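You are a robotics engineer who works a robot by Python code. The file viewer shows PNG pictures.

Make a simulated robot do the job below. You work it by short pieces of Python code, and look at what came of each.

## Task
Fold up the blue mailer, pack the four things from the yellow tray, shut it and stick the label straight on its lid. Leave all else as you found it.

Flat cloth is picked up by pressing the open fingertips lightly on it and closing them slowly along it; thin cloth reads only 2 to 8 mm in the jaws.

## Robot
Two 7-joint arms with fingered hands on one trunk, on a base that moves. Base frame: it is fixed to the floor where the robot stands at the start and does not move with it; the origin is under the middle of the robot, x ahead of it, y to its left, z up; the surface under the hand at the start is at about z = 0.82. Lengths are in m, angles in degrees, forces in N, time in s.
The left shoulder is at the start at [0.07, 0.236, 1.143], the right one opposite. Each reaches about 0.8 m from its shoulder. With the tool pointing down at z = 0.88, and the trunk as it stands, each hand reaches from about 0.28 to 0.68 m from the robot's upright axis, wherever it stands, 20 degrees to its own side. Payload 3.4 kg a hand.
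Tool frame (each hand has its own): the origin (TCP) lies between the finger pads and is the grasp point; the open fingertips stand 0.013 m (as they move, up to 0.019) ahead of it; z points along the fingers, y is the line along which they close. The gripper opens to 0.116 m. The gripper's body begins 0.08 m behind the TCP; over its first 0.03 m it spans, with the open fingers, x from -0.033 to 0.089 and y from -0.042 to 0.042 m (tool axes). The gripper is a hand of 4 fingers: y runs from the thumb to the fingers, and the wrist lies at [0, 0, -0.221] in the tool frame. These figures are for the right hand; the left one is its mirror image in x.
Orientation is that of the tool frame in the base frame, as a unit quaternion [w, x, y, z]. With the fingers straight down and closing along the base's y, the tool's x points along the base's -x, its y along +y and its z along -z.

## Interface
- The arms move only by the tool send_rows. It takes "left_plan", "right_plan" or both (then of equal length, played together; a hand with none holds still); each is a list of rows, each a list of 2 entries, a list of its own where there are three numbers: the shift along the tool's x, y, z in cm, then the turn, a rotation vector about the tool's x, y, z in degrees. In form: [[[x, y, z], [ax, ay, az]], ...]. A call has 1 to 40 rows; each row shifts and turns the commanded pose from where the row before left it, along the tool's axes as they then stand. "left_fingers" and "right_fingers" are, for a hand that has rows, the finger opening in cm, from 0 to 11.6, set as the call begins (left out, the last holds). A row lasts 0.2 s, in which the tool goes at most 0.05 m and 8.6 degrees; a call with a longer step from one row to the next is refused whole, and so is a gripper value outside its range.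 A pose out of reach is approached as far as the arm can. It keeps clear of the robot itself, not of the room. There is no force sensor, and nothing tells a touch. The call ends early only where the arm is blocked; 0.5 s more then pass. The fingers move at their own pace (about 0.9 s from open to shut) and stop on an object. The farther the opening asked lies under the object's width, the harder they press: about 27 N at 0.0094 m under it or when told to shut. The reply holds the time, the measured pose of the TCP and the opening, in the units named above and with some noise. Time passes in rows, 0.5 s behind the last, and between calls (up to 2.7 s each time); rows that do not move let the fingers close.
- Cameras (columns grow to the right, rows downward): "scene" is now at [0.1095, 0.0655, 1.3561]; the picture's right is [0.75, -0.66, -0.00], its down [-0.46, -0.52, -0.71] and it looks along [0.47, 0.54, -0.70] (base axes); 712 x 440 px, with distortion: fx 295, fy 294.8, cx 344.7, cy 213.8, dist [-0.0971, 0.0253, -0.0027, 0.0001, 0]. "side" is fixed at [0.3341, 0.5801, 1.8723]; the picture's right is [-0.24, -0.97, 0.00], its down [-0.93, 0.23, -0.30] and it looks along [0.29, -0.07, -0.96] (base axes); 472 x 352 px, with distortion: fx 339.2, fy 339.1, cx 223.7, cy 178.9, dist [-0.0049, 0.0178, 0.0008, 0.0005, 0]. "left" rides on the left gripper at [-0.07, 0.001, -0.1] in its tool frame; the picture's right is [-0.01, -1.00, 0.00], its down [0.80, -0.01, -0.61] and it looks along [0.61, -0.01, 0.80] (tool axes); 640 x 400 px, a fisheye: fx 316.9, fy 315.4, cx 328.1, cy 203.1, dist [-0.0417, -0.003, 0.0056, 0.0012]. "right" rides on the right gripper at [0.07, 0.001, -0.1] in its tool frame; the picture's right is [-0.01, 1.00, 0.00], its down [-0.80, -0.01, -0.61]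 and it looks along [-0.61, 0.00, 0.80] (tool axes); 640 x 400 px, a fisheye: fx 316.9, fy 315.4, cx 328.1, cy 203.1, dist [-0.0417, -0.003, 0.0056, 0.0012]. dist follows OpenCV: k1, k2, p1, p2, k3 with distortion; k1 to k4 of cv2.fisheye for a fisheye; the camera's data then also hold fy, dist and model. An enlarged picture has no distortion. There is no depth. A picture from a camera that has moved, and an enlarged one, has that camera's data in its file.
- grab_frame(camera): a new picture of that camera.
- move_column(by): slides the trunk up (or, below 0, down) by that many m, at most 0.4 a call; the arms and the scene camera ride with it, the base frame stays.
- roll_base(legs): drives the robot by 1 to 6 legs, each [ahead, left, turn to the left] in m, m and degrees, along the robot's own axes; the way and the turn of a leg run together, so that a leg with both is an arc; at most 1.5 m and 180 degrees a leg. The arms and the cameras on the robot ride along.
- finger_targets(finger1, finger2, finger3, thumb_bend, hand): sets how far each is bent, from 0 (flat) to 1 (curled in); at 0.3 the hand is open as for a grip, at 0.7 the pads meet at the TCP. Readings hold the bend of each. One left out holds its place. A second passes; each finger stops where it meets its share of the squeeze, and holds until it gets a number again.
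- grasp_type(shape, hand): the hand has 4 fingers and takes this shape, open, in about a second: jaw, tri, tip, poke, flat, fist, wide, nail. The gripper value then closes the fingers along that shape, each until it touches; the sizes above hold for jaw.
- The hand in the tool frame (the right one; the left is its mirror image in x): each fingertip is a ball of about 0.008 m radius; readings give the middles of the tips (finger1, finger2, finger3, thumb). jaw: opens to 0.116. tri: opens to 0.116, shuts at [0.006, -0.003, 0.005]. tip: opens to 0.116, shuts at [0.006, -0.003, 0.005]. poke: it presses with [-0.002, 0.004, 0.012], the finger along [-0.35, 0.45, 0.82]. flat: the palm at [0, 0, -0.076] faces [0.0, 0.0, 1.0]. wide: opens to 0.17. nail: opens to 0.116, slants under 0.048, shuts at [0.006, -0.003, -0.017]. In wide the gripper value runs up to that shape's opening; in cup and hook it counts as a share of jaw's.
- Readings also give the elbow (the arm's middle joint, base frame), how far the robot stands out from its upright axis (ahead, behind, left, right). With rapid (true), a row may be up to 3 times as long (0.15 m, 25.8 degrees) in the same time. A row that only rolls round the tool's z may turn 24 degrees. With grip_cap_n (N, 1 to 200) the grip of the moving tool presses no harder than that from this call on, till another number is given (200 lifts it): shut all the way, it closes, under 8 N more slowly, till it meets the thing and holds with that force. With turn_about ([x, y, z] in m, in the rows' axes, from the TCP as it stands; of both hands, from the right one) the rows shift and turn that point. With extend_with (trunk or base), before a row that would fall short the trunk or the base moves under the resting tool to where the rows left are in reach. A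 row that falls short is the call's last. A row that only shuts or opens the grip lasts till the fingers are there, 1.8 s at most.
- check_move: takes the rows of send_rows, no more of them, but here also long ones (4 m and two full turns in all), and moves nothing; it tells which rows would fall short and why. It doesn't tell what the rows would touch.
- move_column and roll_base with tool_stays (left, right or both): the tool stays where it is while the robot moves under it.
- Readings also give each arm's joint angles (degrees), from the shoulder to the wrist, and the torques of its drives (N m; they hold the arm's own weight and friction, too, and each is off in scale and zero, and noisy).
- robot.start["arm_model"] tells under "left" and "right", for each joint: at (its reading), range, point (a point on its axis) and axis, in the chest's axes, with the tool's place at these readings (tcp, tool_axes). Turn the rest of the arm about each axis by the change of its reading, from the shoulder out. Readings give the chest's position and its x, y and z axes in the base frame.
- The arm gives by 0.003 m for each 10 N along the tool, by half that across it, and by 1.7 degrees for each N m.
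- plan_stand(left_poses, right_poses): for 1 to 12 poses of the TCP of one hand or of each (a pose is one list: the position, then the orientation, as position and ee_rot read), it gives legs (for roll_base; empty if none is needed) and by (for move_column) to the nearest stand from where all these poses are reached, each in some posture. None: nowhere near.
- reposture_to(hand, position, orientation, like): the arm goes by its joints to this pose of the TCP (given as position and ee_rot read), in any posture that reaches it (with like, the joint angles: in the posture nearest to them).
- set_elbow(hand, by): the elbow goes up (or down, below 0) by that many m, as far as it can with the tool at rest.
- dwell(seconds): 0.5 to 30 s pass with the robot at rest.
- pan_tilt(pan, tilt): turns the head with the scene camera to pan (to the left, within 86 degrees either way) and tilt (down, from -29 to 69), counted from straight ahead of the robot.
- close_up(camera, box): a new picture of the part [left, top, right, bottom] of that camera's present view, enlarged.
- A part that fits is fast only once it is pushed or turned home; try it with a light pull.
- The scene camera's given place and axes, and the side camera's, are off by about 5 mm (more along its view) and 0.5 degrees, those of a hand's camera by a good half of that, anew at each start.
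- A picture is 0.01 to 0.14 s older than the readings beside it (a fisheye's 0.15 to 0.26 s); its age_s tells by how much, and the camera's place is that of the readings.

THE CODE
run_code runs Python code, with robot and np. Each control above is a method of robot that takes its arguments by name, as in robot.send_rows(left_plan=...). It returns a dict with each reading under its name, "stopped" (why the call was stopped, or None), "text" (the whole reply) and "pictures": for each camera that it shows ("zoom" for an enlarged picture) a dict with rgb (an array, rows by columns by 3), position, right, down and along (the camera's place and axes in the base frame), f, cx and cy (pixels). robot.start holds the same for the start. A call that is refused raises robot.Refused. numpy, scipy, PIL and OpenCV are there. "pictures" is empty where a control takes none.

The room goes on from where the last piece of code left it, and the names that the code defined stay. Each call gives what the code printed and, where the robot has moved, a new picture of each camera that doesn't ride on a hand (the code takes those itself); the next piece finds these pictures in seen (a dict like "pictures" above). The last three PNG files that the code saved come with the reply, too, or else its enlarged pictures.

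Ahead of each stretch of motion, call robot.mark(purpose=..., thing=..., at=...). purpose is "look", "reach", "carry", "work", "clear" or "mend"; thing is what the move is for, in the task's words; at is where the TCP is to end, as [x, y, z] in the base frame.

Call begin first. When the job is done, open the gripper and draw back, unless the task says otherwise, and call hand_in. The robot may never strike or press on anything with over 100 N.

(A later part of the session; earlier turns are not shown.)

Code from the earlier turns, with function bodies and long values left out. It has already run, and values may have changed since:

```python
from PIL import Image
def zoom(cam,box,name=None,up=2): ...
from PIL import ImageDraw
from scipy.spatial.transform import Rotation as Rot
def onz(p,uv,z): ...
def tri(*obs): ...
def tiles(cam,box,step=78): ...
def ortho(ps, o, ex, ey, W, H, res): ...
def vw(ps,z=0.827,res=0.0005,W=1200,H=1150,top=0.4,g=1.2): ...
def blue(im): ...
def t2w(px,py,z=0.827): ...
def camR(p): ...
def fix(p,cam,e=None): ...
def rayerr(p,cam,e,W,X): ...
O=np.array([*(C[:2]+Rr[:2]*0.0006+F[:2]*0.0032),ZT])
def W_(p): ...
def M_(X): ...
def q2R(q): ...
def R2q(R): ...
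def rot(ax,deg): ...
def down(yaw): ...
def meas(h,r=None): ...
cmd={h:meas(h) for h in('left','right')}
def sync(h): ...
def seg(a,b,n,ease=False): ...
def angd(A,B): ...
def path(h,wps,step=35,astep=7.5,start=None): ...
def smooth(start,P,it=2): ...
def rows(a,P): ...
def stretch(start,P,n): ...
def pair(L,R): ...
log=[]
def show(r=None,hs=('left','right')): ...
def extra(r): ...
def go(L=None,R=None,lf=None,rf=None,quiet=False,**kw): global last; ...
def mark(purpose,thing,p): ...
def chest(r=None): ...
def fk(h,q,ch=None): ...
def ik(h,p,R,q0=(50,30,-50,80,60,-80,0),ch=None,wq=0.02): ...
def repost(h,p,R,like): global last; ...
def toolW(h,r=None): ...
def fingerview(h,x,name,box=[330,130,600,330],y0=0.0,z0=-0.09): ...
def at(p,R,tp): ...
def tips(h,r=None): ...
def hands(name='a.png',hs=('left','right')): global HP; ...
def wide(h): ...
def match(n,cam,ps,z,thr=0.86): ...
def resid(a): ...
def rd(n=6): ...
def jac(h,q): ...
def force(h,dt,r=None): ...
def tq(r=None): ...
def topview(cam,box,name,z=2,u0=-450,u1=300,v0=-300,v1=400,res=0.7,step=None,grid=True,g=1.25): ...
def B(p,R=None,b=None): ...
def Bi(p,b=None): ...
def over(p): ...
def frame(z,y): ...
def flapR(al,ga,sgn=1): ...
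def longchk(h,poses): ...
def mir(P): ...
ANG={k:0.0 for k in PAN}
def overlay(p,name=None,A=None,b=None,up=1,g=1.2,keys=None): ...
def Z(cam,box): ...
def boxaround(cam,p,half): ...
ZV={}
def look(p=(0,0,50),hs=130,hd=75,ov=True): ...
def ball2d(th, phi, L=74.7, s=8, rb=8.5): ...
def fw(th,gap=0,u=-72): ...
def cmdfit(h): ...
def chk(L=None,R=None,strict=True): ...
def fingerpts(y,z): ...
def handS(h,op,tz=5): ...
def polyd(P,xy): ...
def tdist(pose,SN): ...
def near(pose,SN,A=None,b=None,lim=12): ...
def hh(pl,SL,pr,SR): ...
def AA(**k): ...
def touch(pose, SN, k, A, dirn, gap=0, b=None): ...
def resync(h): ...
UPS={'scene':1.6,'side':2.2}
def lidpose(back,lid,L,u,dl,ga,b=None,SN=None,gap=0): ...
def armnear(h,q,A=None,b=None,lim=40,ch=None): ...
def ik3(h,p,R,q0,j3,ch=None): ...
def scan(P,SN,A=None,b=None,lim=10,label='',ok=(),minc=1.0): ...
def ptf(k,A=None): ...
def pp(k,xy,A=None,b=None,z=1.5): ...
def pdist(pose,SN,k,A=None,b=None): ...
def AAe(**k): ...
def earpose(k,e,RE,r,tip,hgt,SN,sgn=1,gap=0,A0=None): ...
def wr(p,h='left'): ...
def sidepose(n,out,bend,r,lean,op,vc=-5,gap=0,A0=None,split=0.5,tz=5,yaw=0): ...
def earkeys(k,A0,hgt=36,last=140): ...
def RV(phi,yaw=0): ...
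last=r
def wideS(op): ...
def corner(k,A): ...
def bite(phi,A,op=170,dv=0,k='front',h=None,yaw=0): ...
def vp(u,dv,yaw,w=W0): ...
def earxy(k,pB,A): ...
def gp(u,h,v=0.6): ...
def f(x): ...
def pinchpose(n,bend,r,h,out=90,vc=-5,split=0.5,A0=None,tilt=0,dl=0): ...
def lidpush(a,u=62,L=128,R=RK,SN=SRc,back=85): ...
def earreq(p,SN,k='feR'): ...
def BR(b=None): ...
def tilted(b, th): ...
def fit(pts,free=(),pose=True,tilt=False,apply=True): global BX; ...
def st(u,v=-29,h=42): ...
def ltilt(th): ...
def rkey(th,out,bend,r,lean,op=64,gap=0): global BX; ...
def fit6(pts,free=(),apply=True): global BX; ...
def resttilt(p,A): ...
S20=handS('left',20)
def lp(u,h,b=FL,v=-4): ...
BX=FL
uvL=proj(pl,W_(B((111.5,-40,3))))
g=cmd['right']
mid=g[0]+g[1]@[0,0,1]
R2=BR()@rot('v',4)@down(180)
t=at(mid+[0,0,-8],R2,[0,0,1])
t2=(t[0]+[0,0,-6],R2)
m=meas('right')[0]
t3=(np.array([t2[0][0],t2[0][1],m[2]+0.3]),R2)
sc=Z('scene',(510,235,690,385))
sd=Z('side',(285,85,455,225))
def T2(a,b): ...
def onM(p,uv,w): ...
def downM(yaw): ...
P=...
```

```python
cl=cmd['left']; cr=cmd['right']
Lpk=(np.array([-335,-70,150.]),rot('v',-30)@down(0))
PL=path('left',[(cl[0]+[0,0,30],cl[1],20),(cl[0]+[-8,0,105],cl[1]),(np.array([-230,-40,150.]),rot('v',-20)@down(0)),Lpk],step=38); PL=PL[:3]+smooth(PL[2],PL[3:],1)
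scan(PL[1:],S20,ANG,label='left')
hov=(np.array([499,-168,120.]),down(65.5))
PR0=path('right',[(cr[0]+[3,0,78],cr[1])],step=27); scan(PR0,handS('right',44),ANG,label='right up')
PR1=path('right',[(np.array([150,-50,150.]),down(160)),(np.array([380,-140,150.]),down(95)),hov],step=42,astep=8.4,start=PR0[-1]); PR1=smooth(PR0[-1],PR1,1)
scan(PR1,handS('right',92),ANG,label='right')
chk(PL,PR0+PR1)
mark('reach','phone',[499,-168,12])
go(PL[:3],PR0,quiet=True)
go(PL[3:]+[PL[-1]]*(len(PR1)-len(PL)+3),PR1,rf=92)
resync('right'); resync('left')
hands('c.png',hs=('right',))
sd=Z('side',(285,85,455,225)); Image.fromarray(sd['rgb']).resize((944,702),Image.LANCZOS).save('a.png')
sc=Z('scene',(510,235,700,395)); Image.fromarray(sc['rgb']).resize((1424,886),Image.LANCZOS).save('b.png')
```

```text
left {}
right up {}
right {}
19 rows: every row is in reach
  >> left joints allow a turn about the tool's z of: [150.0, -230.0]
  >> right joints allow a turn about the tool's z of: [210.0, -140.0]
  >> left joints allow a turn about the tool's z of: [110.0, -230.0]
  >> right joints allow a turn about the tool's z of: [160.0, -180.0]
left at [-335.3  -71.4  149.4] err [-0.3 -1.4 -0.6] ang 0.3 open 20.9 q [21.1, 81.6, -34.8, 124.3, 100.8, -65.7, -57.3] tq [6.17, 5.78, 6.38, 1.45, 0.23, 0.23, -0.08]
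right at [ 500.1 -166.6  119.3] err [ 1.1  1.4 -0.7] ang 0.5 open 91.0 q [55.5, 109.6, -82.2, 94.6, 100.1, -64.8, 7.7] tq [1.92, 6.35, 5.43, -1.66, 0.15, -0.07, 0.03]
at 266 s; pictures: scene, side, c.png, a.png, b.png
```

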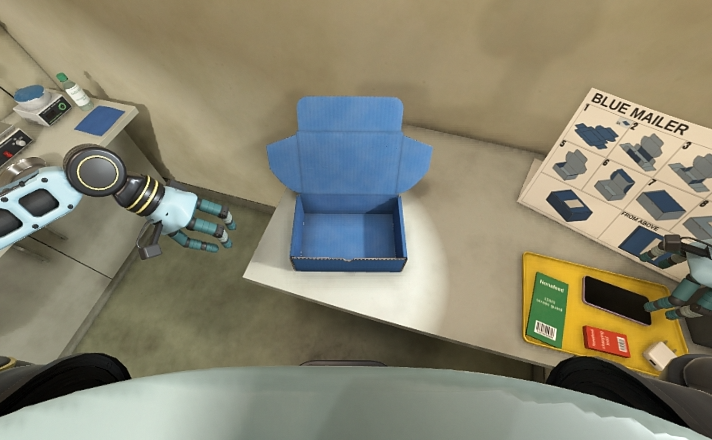

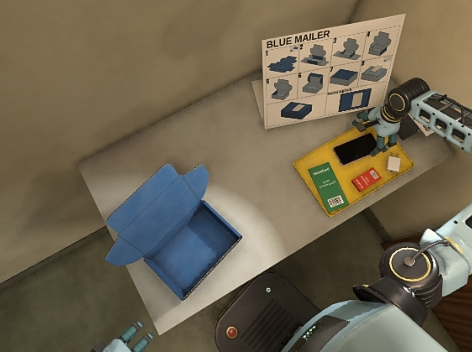

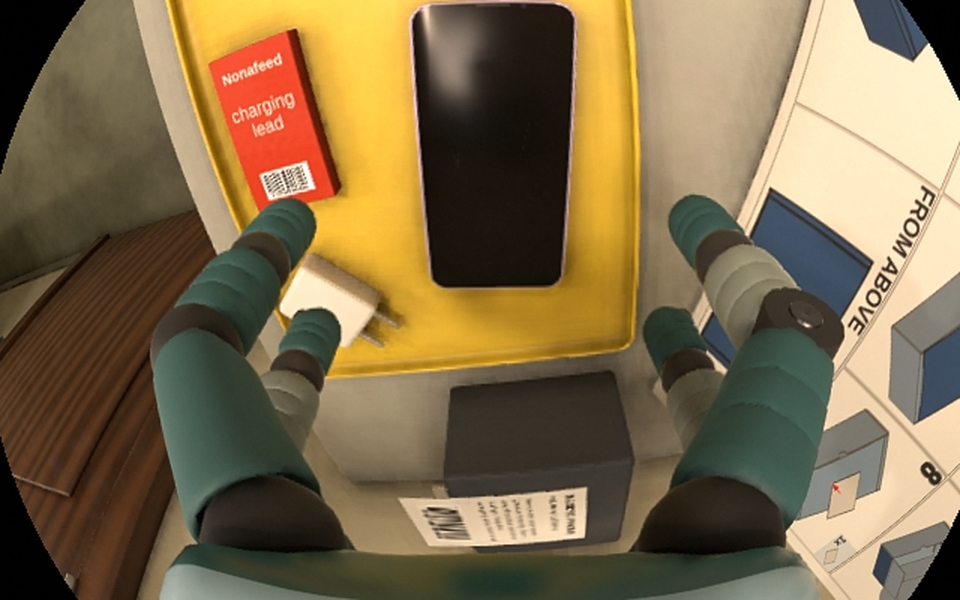

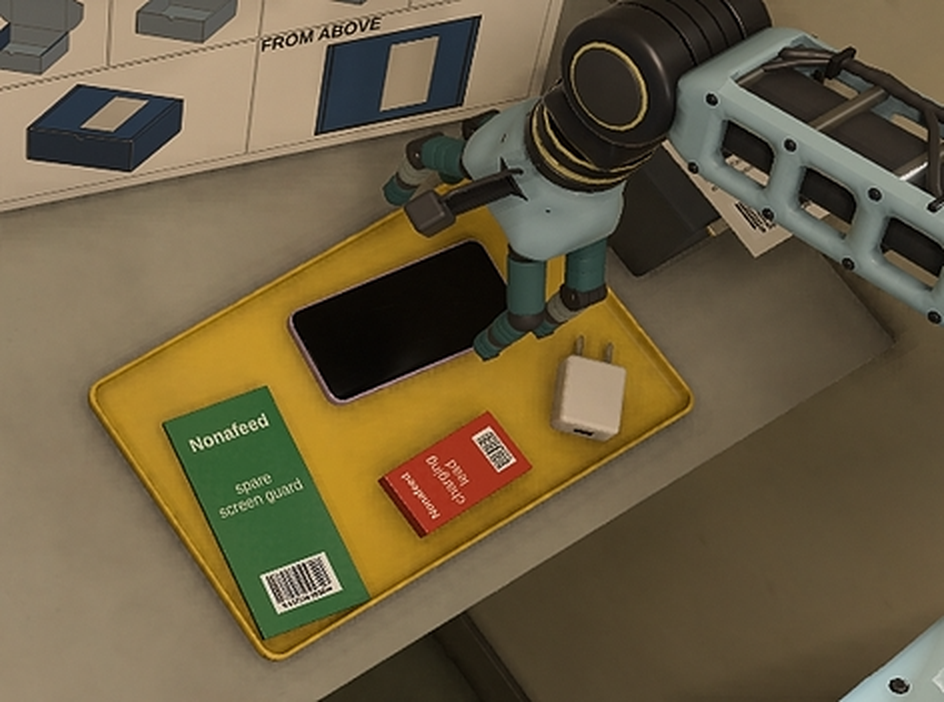

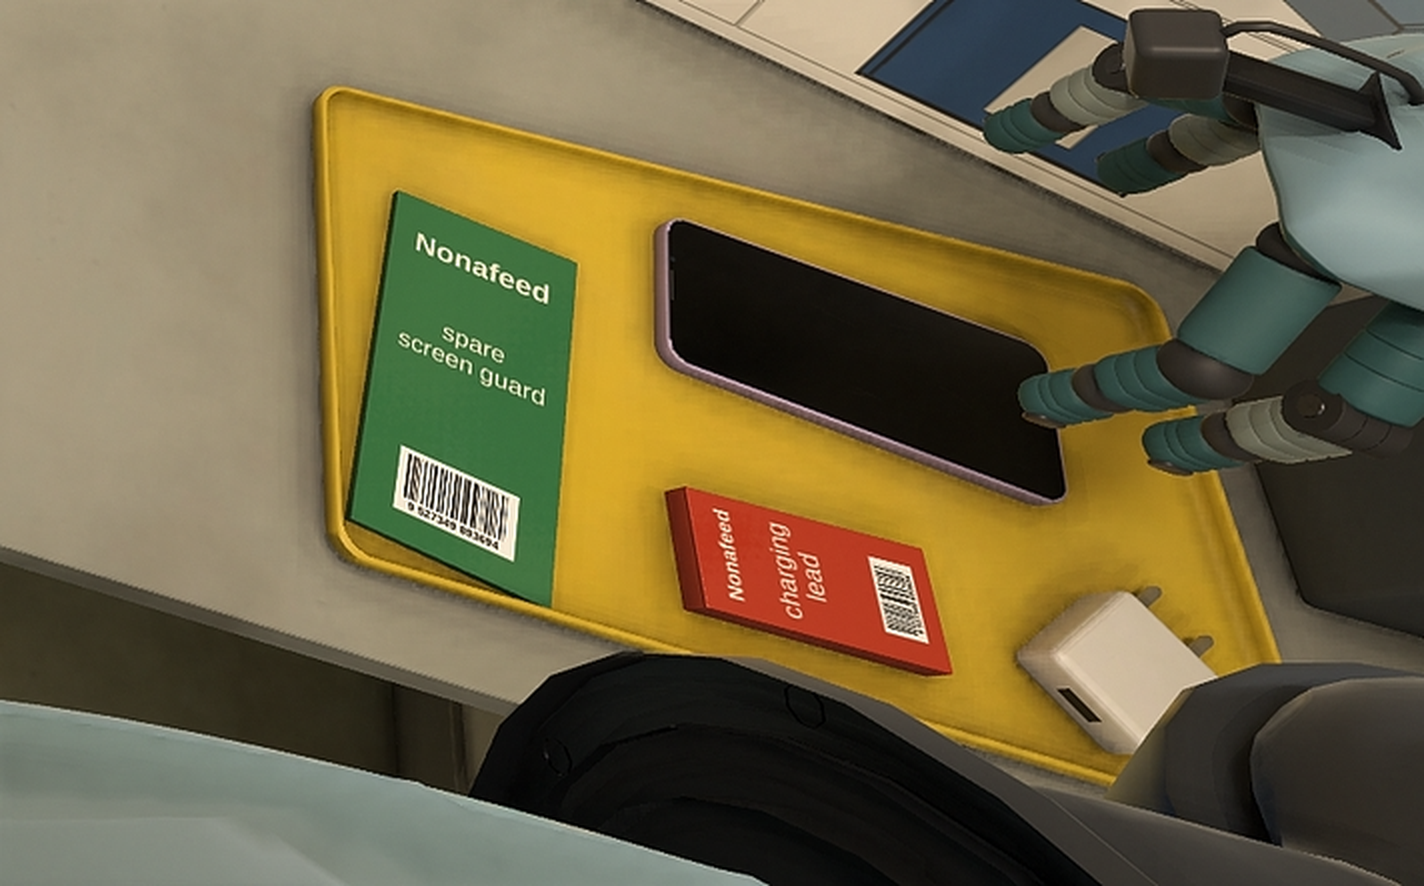

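```python
print(last['right_elbow'],M_(np.array(last['right_elbow'])))
hr=fix(HP['right'],'right')
def TT(*o):
    X,e=tri(*[(p,(np.array(a)+.5)/s-.5) for p,a,s in o]); return np.round(M_(X),1),np.round(np.array(e)*1000,1)
PK=[TT((sc,a,2),(sd,b,2)) for a,b in(((399,191),(167,421)),((577,263),(268,386)),((551,606),(371,599)),((349,520),(263,640)))]
print('pack',PK)
print('red',TT((sc,(686,488),2),(sd,(386,474),2),(hr,(289,31),1.5)),TT((sc,(920,547),2),(sd,(487,411),2),(hr,(333,196),1.5)),TT((sc,(951,672),2),(sd,(531,467),2)),TT((sc,(705,609),2),(sd,(429,532),2),(hr,(209,63),1.5)))
print('red bottom',TT((sc,(666,493),2),(sd,(378,483),2)),TT((sc,(686,610),2),(sd,(421,540),2)))
print('prongs',TT((sc,(1156,589),2),(sd,(581,337),2),(hr,(402,324),1.5)),TT((sc,(1209,638),2),(sd,(611,343),2),(hr,(384,345),1.5)))
```

```text
[0.3669, 0.0028, 1.2857] [ 392.1811 -426.4907  468.2   ]
pack [(array([337.7, -93.8,  10.5]), array([1.5, 1.5])), (array([ 400.5, -127.1,   12.9]), array([0.9, 0.9])), (array([ 331.5, -260.4,   14.9]), array([0.7, 0.7])), (array([ 268. , -228.2,    8.8]), array([0., 0.]))]
red (array([ 401.4, -218.9,   17.9]), array([1.3, 1. , 0.7])) (array([ 480.1, -241.4,   20.3]), array([1.7, 0.9, 2.6])) (array([ 468.7, -283.2,   17.8]), array([0.3, 0.3])) (array([ 388.5, -261.8,   18.5]), array([1.6, 1.3, 1. ]))
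red bottom (array([ 398. , -219.1,    9.7]), array([0.3, 0.3])) (array([ 385.8, -261.4,   10.4]), array([0.4, 0.4]))
prongs (array([ 566. , -255.8,   15.9]), array([1.1, 0.7, 1.5])) (array([ 573.7, -272.6,   18.2]), array([1.6, 0.1, 1.7]))
at 266 s; pictures: none, as the robot has not moved
```

```python
print(last['right_fingertips'])
HZ1=[fix(p,'right') for p in tiles('right',(100,0,460,400),130)]
def omap(ps,c,yaw,w,W=200,H=120,res=0.2,name='a.png',g=1.1):
    ex=np.array([np.cos(np.radians(yaw)),np.sin(np.radians(yaw)),0]); ey=np.array([ex[1],-ex[0],0])
    o=np.array([c[0],c[1],w])-ex*W/2-ey*H/2
    im=ortho(ps,W_(o),(W_(o+ex*1000)-W_(o)),(W_(o+ey*1000)-W_(o)),int(W/res),int(H/res),res/1000)
    I=Image.fromarray(np.clip(im*g,0,255).astype(np.uint8)); d=ImageDraw.Draw(I,'RGBA')
    for a in range(-int(W/2)//10*10,int(W/2)+1,10):
        x=(a+W/2)/res; d.line([(x,0),(x,H/res)],fill=(0,255,255,110 if a==0 else 45)); d.text((x+2,2),str(a),fill=(0,255,255))
    for a in range(-int(H/2)//10*10,int(H/2)+1,10):
        y=(H/2-a)/res; d.line([(0,y),(W/res,y)],fill=(0,255,255,110 if a==0 else 45)); d.text((2,y+2),str(a),fill=(0,255,255))
    I.save(name)
omap(HZ1,(499,-168),-24.5,11,W=220,H=160,name='a.png')
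SD=[fix(p,'side') for p in tiles('side',(290,100,440,220),75)]
omap(SD,(499,-168),-24.5,11,W=220,H=160,name='b.png',g=1.5)
SC=[fix(p,'scene') for p in tiles('scene',(515,245,695,385),90)]
omap(SC,(499,-168),-24.5,11,W=220,H=160,name='c.png')
```

```text
[[0.0189, 0.0541, 0.0048], [-0.0191, 0.0528, 0.0042], [-0.0192, -0.0527, 0.0048], [0.0183, -0.0535, 0.0048]]
at 266 s; pictures: a.png, b.png, c.png
```

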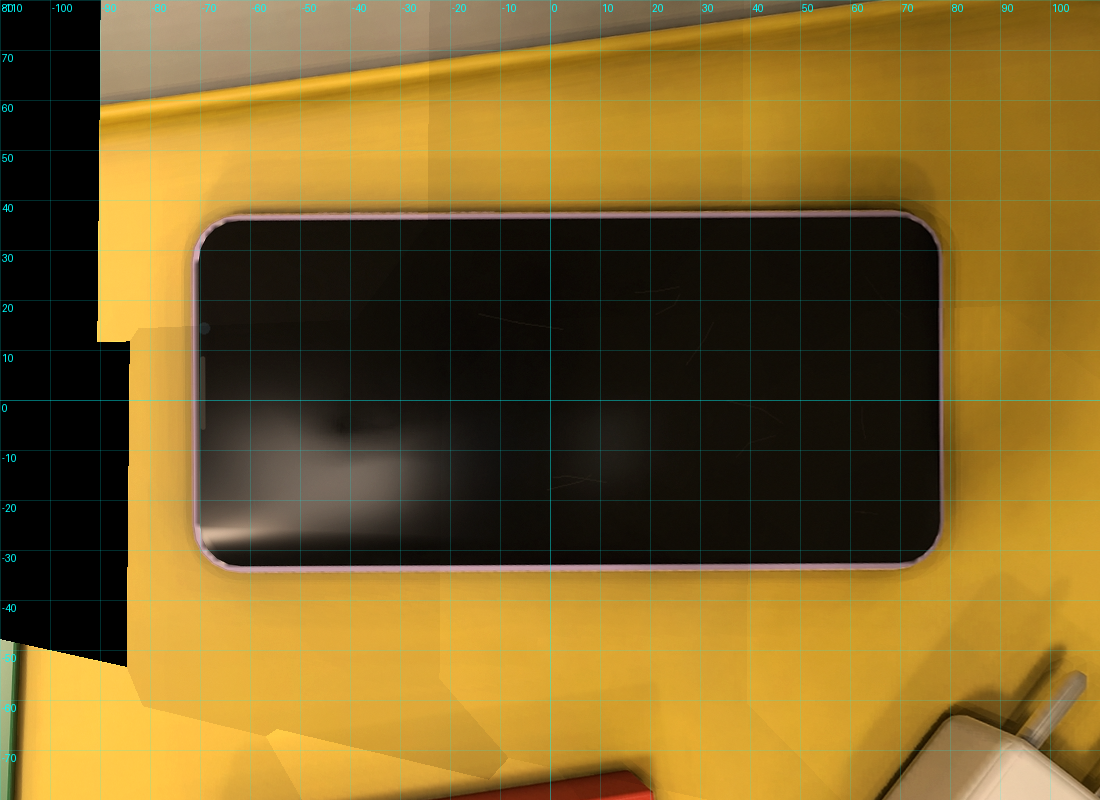

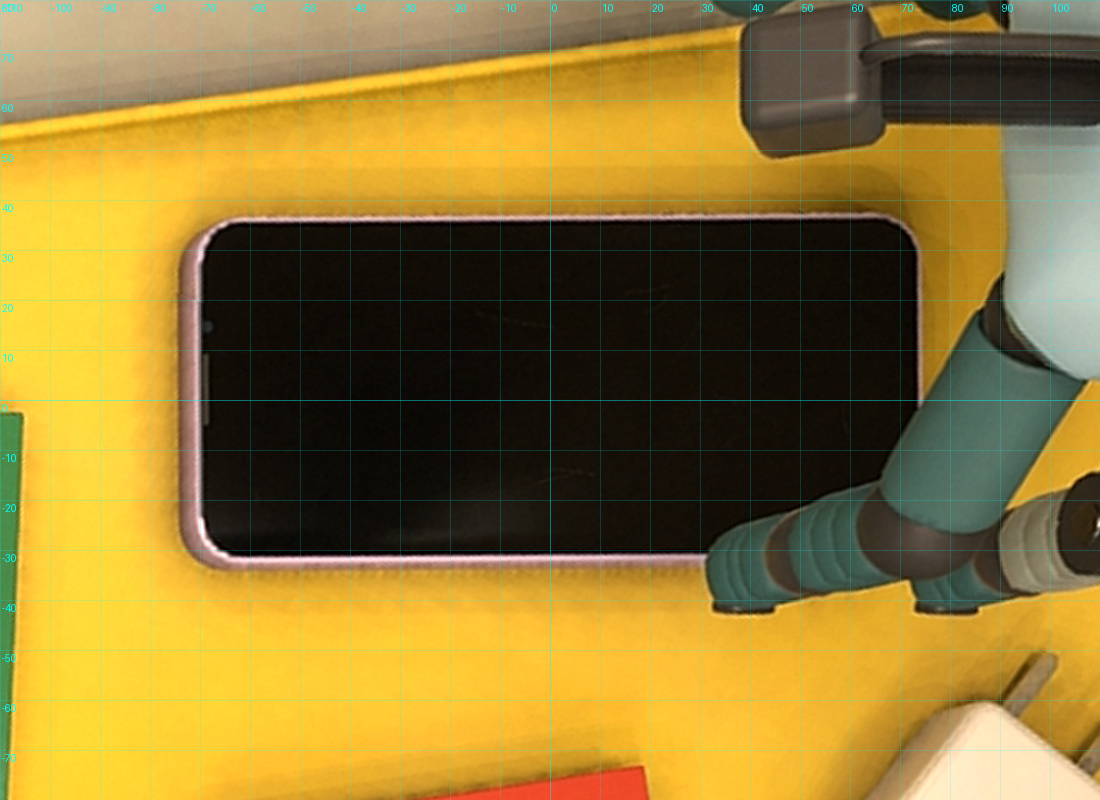

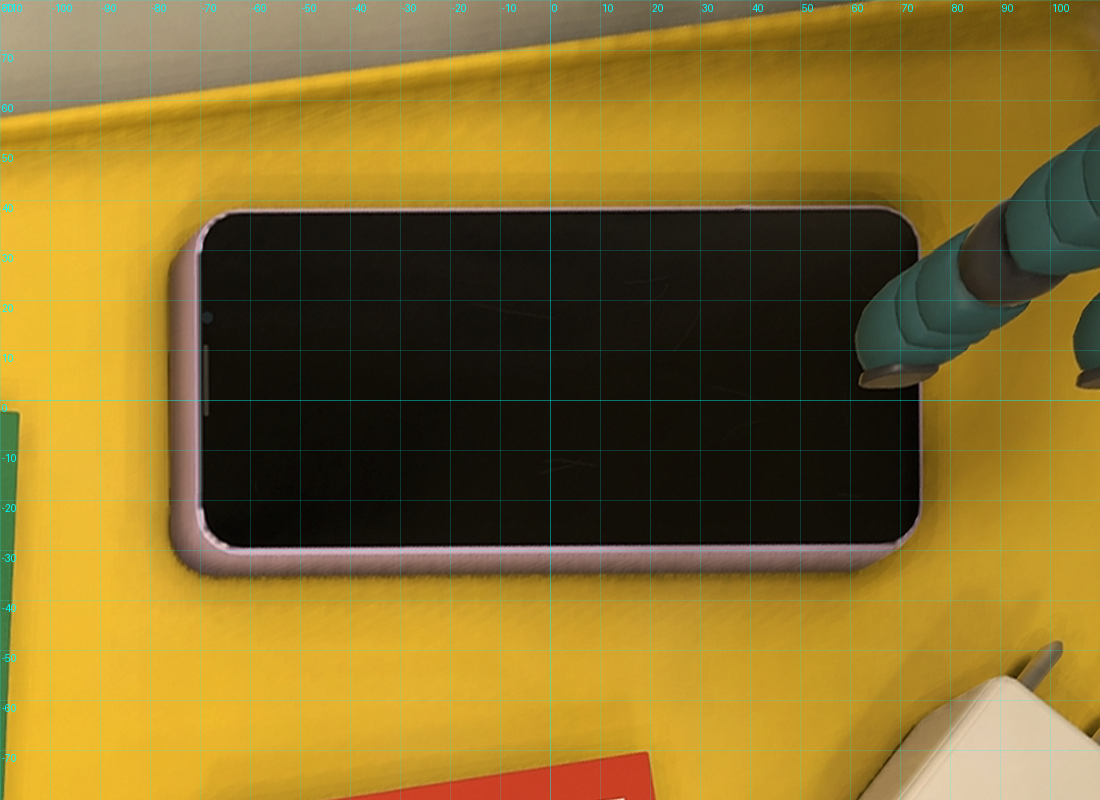

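```python
def mp(c,yaw,x,y): 
    ex=np.array([np.cos(np.radians(yaw)),np.sin(np.radians(yaw))]); return np.array(c,float)+x*ex+y*np.array([-ex[1],ex[0]])
pc=mp((499,-168),-24.5,1.0,1.8); print(pc)
h2=(np.r_[pc,48],down(65.8))
go(None,path('right',[h2],step=26)+[h2])
HZ2=[fix(p,'right') for p in tiles('right',(130,0,520,400),140)]
omap(HZ2,pc,-24.2,16,W=220,H=160,name='a.png'); omap(HZ1,pc,-24.2,16,W=220,H=160,name='b.png')
```

```text
[ 500.6564 -166.7768]
  >> right joints allow a turn about the tool's z of: [160.0, -170.0]
left at [-335.2  -71.2  149.5] err [ 0.3 -0.2 -1.7] ang 0.2 open 20.9 q [21.0, 81.6, -34.8, 124.3, 100.8, -65.6, -57.3] tq [6.01, 6.08, 6.13, 1.78, 0.19, 0.28, -0.07]
right at [ 500.6 -167.1   49. ] err [-0.  -0.3  1. ] ang 0.3 open 91.0 q [52.0, 102.3, -89.7, 88.1, 101.2, -53.5, 5.8] tq [1.85, 7.1, 4.42, -1.51, 0.24, 0.05, 0.04]
at 267 s; pictures: scene, side, a.png, b.png
```

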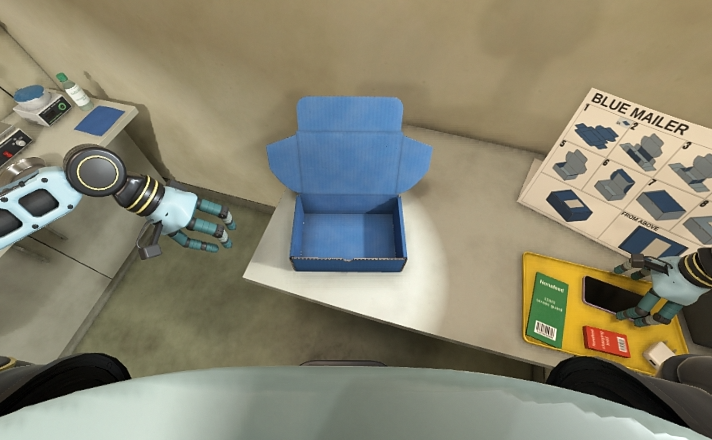

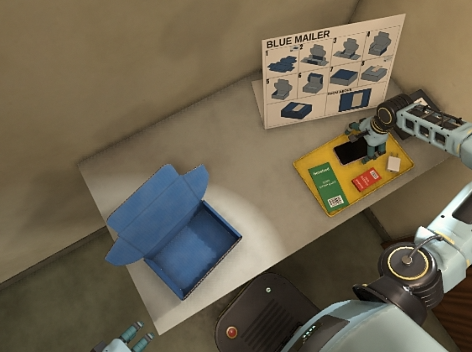

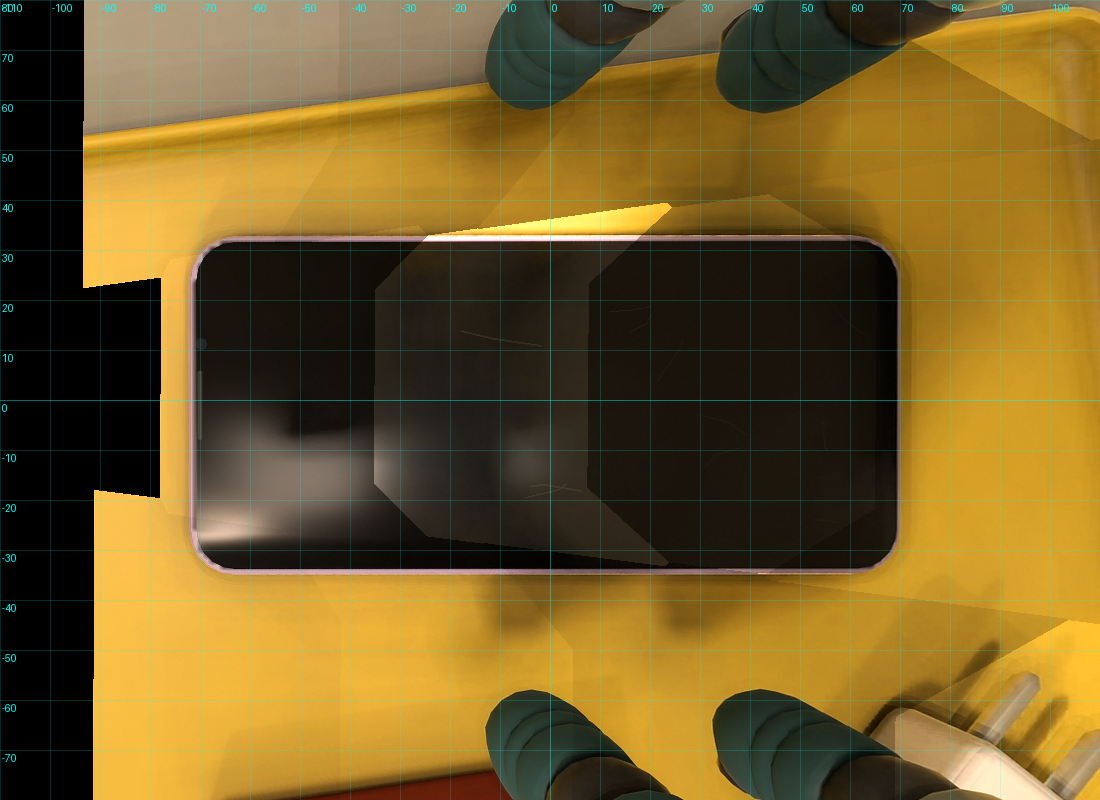

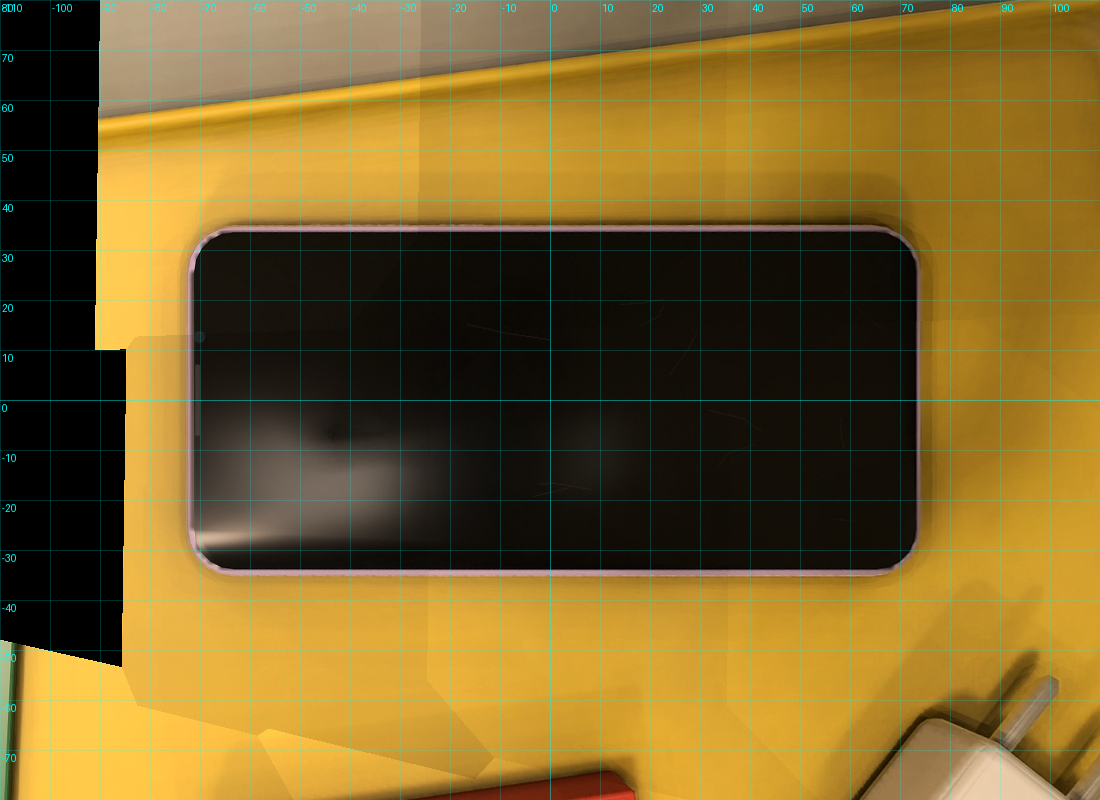

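```python
pc2=mp(pc,-24.2,0.5,-0.5)
gr=(np.r_[pc2,16.5],down(65.8))
go(None,path('right',[(np.r_[pc2,26],down(65.8),14),(gr[0],gr[1],5)]),rf=81)
go(None,[gr,gr],rf=0,grip_cap_n=22); print(last['right_fingertips'])
mark('carry','phone',B((0,2,20)))
go(None,path('right',[(gr[0]+[0,0,16],gr[1],8),(gr[0]+[0,0,40],gr[1],24)])); print(last['right_fingertips'])
hands('c.png',hs=('right',)); p=zoom('scene',(560,245,700,360),'a.png',up=1.5 and 1)
```

```text
>> right joints allow a turn about the tool's z of: [160.0, -170.0]
left at [-335.5  -72.1  150. ] err [-0.  -1.  -1.2] ang 0.2 open 20.9 q [21.0, 81.6, -34.8, 124.3, 100.8, -65.6, -57.3] tq [5.82, 5.63, 6.21, 1.09, 0.15, 0.22, -0.12]
right at [ 500.9 -166.6   18.1] err [0.  0.8 1.6] ang 0.2 open 80.7 q [50.1, 98.1, -92.3, 84.2, 102.2, -49.3, 5.0] tq [1.0, 5.42, 3.17, -1.32, 0.51, -0.1, 0.1]
  >> right joints allow a turn about the tool's z of: [160.0, -170.0]
left at [-335.7  -71.9  149.8] err [-0.3 -0.9 -1.4] ang 0.1 open 20.9 q [21.1, 81.5, -34.8, 124.2, 100.8, -65.7, -57.3] tq [6.0, 6.5, 6.33, 1.34, 0.23, 0.22, -0.07]
right at [ 499.7 -166.7   19.1] err [-1.2  0.7  2.6] ang 0.2 open 66.8 q [50.1, 98.2, -92.3, 84.3, 102.2, -49.2, 5.1] tq [1.36, 6.35, 2.87, -1.44, 0.24, 0.21, 0.1]
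[[0.0189, 0.0419, 0.0045], [-0.0186, 0.0417, 0.0034], [-0.0192, -0.0426, 0.004], [0.0182, -0.0419, 0.0039]]
  >> right joints allow a turn about the tool's z of: [160.0, -170.0]
left at [-335.2  -71.2  151.2] err [ 0.3 -0.2  0. ] ang 0.1 open 20.9 q [21.4, 81.9, -34.4, 124.6, 101.4, -66.1, -57.0] tq [6.3, 5.35, 6.03, 0.85, 0.16, 0.22, -0.12]
right at [ 500.5 -166.8   57. ] err [-0.4  0.6  0.5] ang 0.3 open 62.7 q [53.4, 104.0, -89.1, 89.9, 100.4, -55.3, 6.4] tq [2.86, 7.32, 5.26, -2.1, 0.3, -0.06, -0.03]
[[0.0189, 0.0401, 0.0054], [-0.0198, 0.0401, 0.0038], [-0.0191, -0.0403, 0.0042], [0.0183, -0.0395, 0.0047]]
at 270 s; pictures: scene, side, c.png, a.png
```

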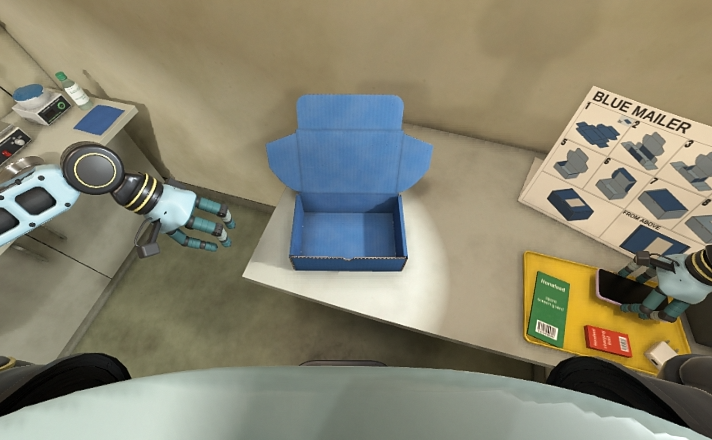

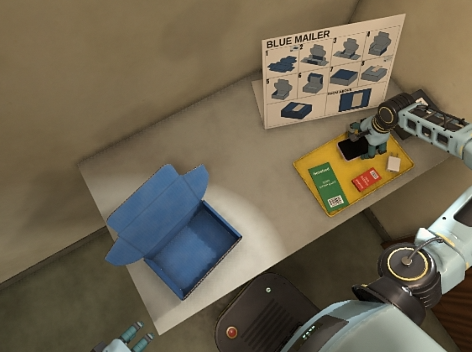

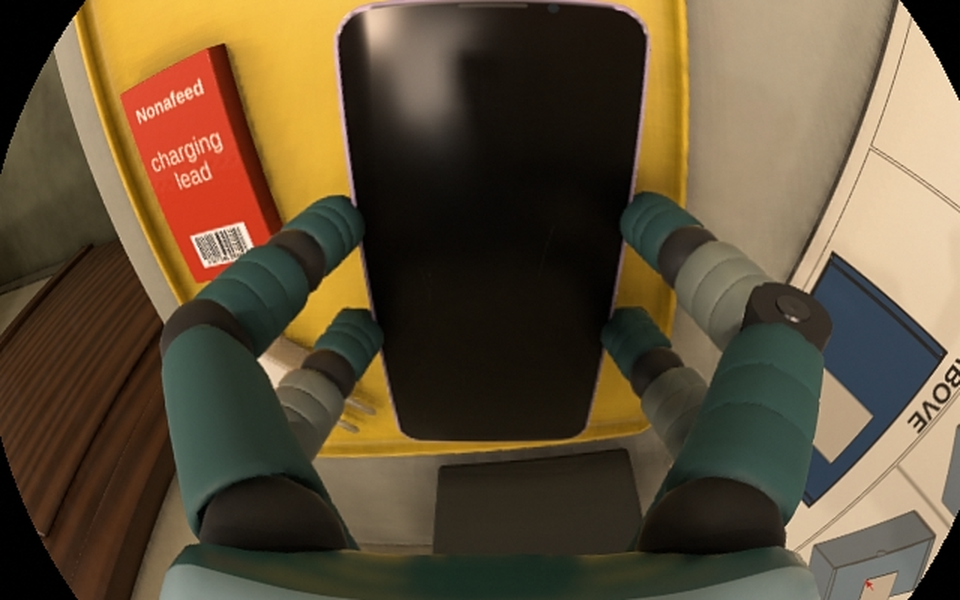

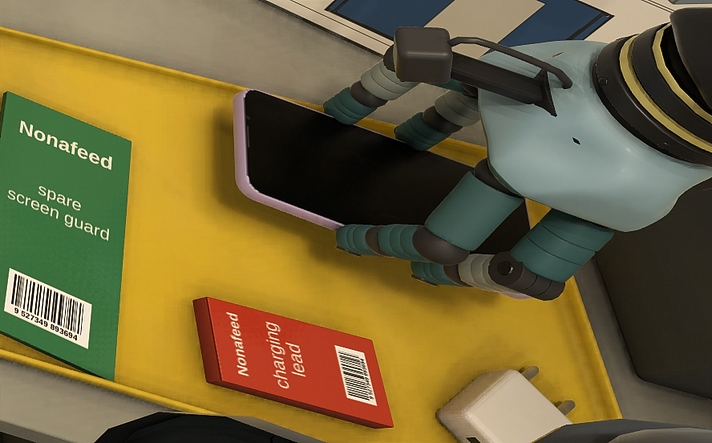

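```python
look((0,0,50),hs=110,hd=65)
m=meas('right'); HZ=[fix(p,'right') for p in tiles('right',(180,0,470,330),150)]
omap(HZ,m[0][:2],-24.2,m[0][2]-5.5,W=180,H=110,name='c.png')
```

```text
at 270 s; pictures: a.png, b.png, c.png
```

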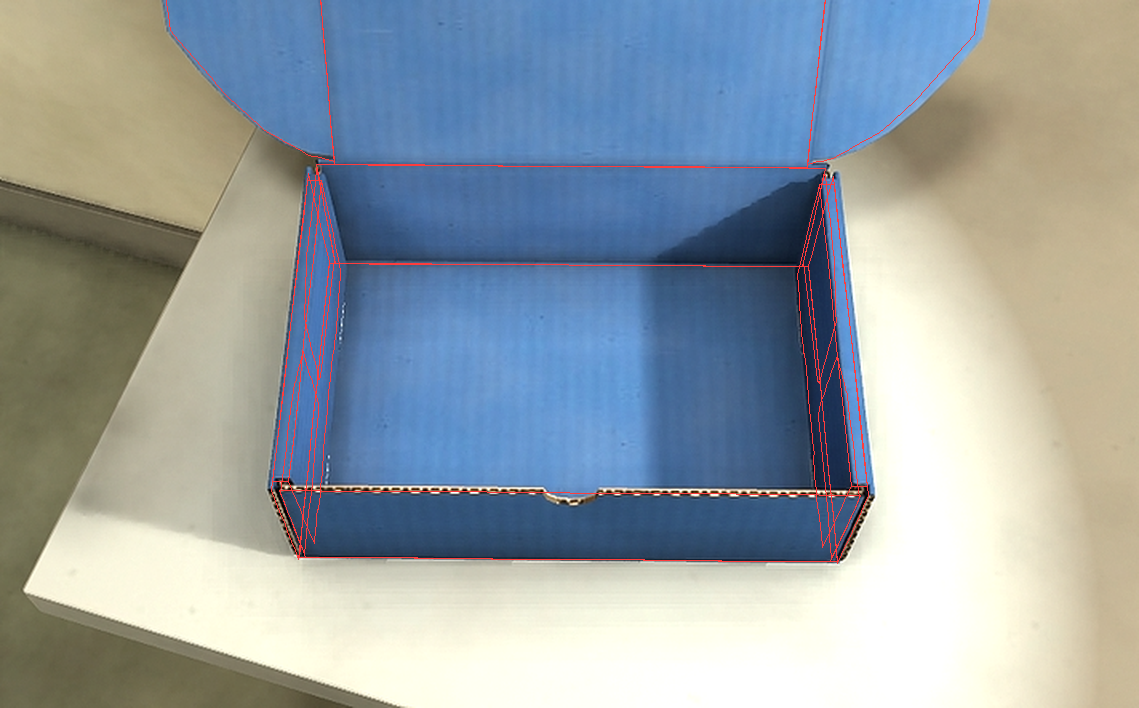

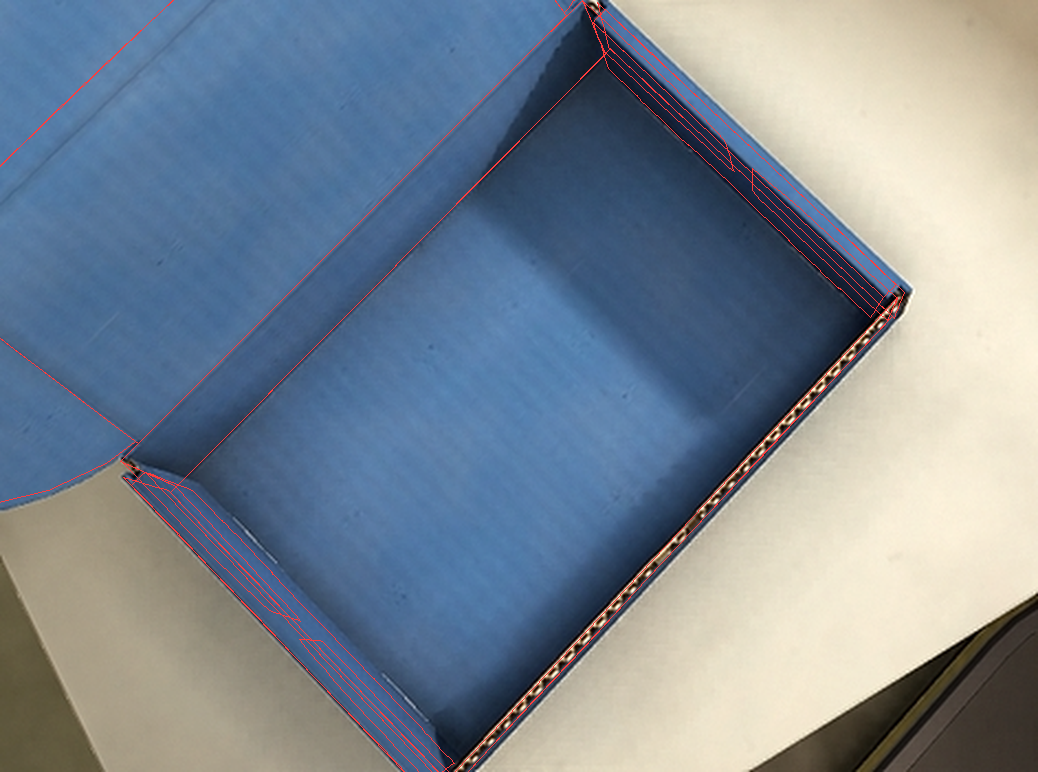

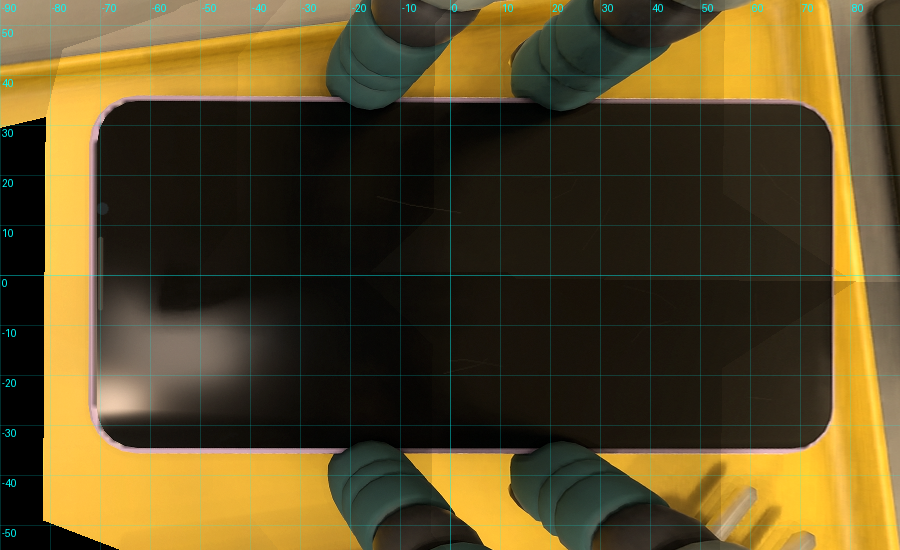

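```python
BX['c']=BX['c']+np.array([1.0,0,0])
RB=BR()@down(90)
def carry(h0,dst,yaw0,via=140,step=42):
    # up, over and down to just above dst
    c=cmd['right']; R0=c[1]; R1=dst[1]
    sl=lambda f: (Rot.from_matrix(R0)*Rot.from_rotvec(f*Rot.from_matrix(R0.T@R1).as_rotvec())).as_matrix()
    a=c[0]; b=dst[0]; d=b-a; d[2]=0
    return path('right',[(np.r_[(a+0.12*d)[:2],via-25],sl(0.1)),(np.r_[(a+0.4*d)[:2],via],sl(0.4)),(np.r_[(a+0.88*d)[:2],via],sl(0.92)),(np.r_[b[:2],via-22],R1,30),(np.r_[b[:2],92],R1,28)],step=step,astep=8.4)
dst=(B((0,2,15.2)),RB)
P=carry(0,dst,0); P=smooth(cmd['right'],P[:-1],1)+[P[-1]]
Pd=path('right',[(dst[0]+[0,0,14],RB,24),(dst[0],RB,7)],start=P[-1])
S70=handS('right',66); S78=handS('right',80)
scan(P,S70,ANG,label='carry'); scan(Pd,S78,ANG,label='down',ok=('base','table'))
chk(None,P+Pd)
go(None,P+Pd[:1])
hands('c.png',hs=('right',)); look((0,0,50),hs=130,hd=75,ov=False)
```

```text
carry {}
down {'base': (-0.8, 'f1.16', 4), 'table': (2.2, 'f1.16', 4)}
25 rows: every row is in reach
  >> right joints allow a turn about the tool's z of: [130.0, -250.0]
left at [-336.   -71.6  150.3] err [-0.5 -0.5 -0.9] ang 0.0 open 20.9 q [21.2, 82.1, -34.5, 124.7, 101.2, -65.6, -57.1] tq [6.22, 6.12, 6.33, 1.56, 0.22, 0.28, -0.12]
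right at [-96.3  -4.6  71.1] err [-1.2 -0.9  0. ] ang 0.2 open 0.0 q [63.7, 18.4, -82.7, 92.1, 64.7, -89.3, 72.3] tq [10.69, -1.79, 5.71, 1.41, 0.25, 0.02, 0.01]
at 276 s; pictures: scene, side, c.png, a.png, b.png
```

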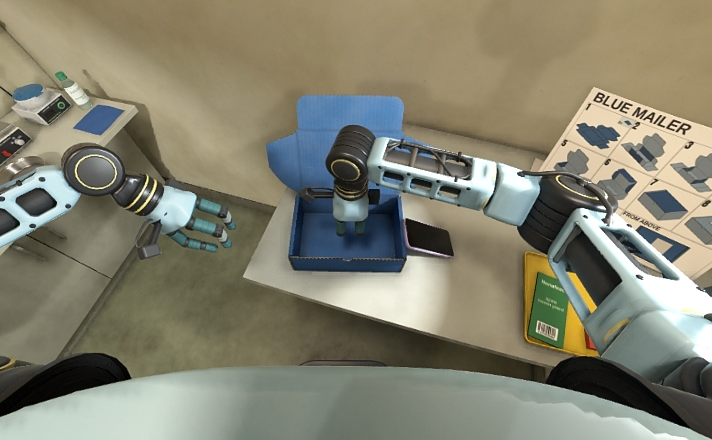

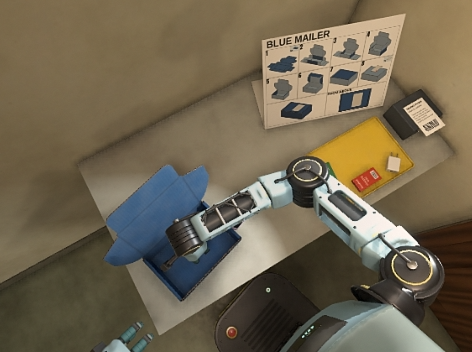

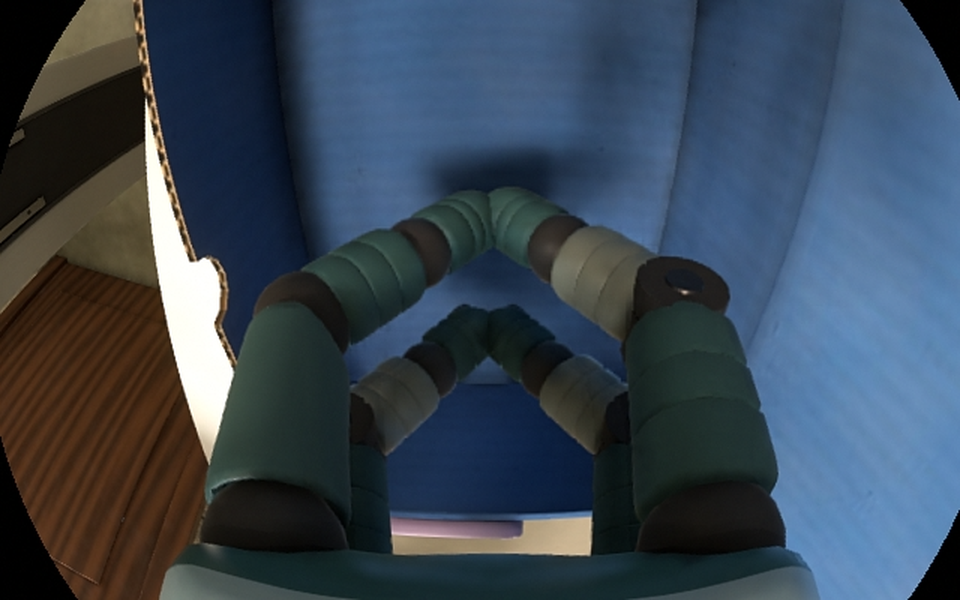

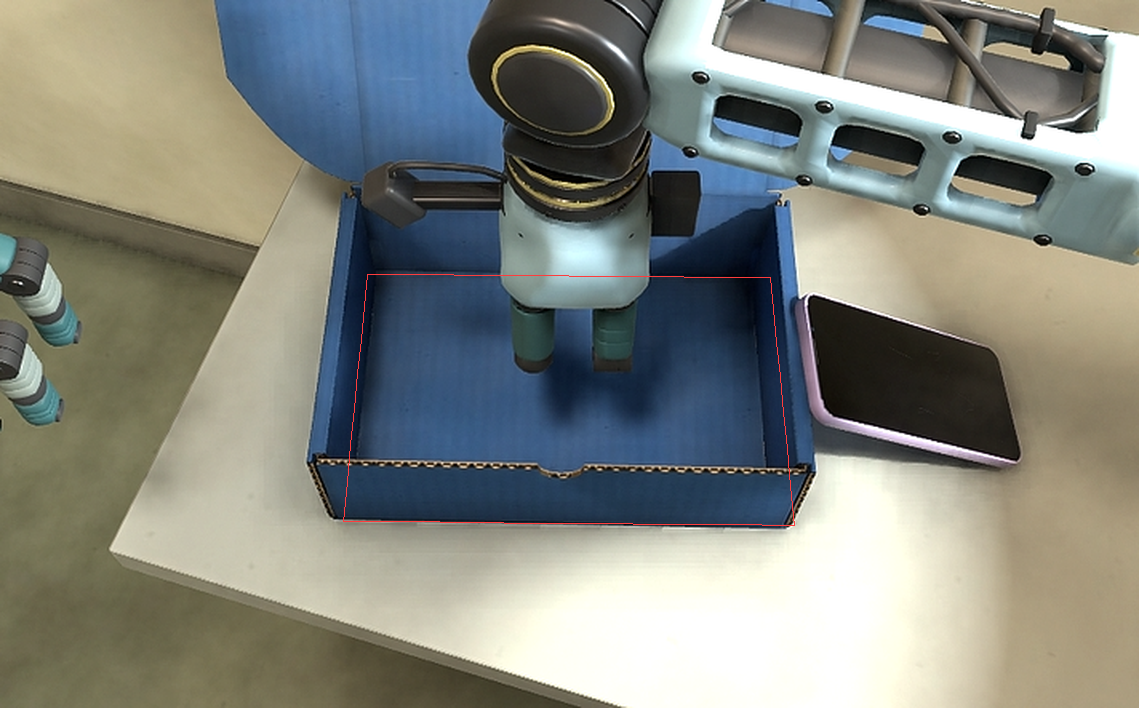

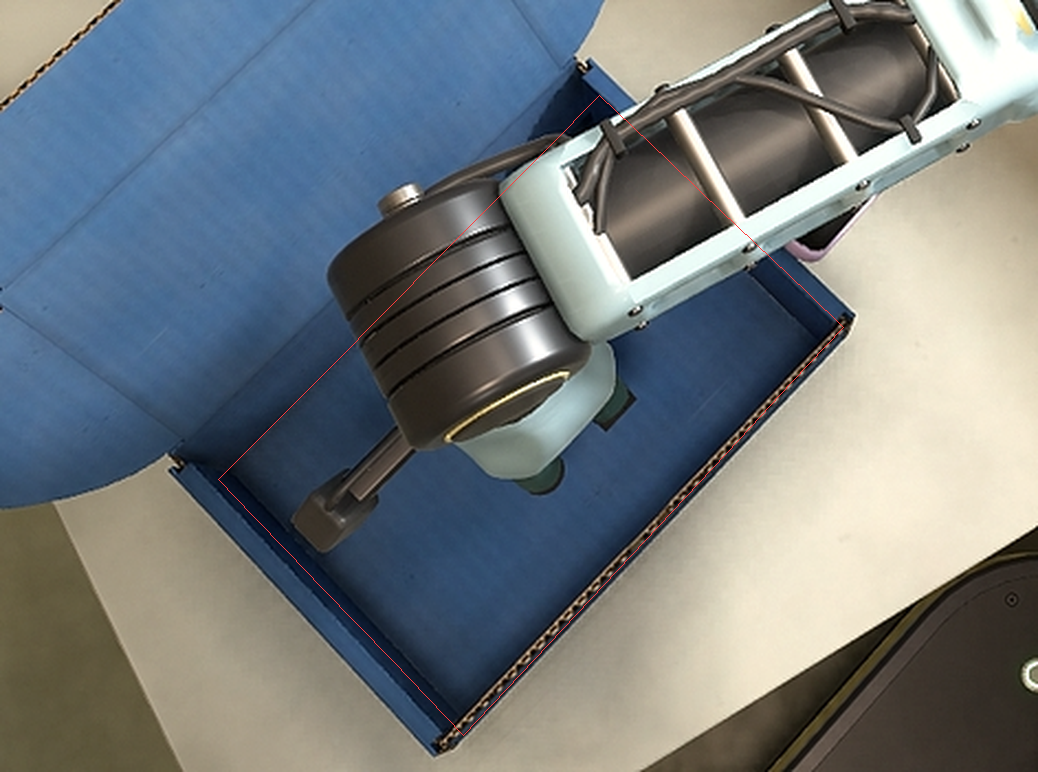

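```python
UPS['right']=1.5
fit([('scene','front',(115,-150.7),(808,469)),('scene','front',(-115,-150.7),(316,461)),('scene','back',(115,151.2),(779,196)),('scene','back',(-115,151.2),(354,188)),('scene','front',(-115,-76),(335,516)),('scene','front',(115,-76),(788,526)),('side','front',(115,-150.7),(848,323)),('side','front',(-115,-150.7),(444,746)),('side','back',(115,151.2),(581,63)),('side','back',(-115,151.2),(172,458))])
ZP=Z('scene',(385,195,475,275)); Image.fromarray(ZP['rgb']).resize((1424,886),Image.LANCZOS).save('a.png')
print(M_(onz(ZV['scene'],np.array((910,380))/1.6,O[2]+0.035)))
```

```text
c [-98.3  -6.3   0. ] psi -1.4 th 0.0 {} res [2.3 2.1 1.6 1.4 3.9 3.6 1.2 1.3 3.  1.3]
[ 84.5443 -15.7388  35.    ]
at 276 s; pictures: a.png
```

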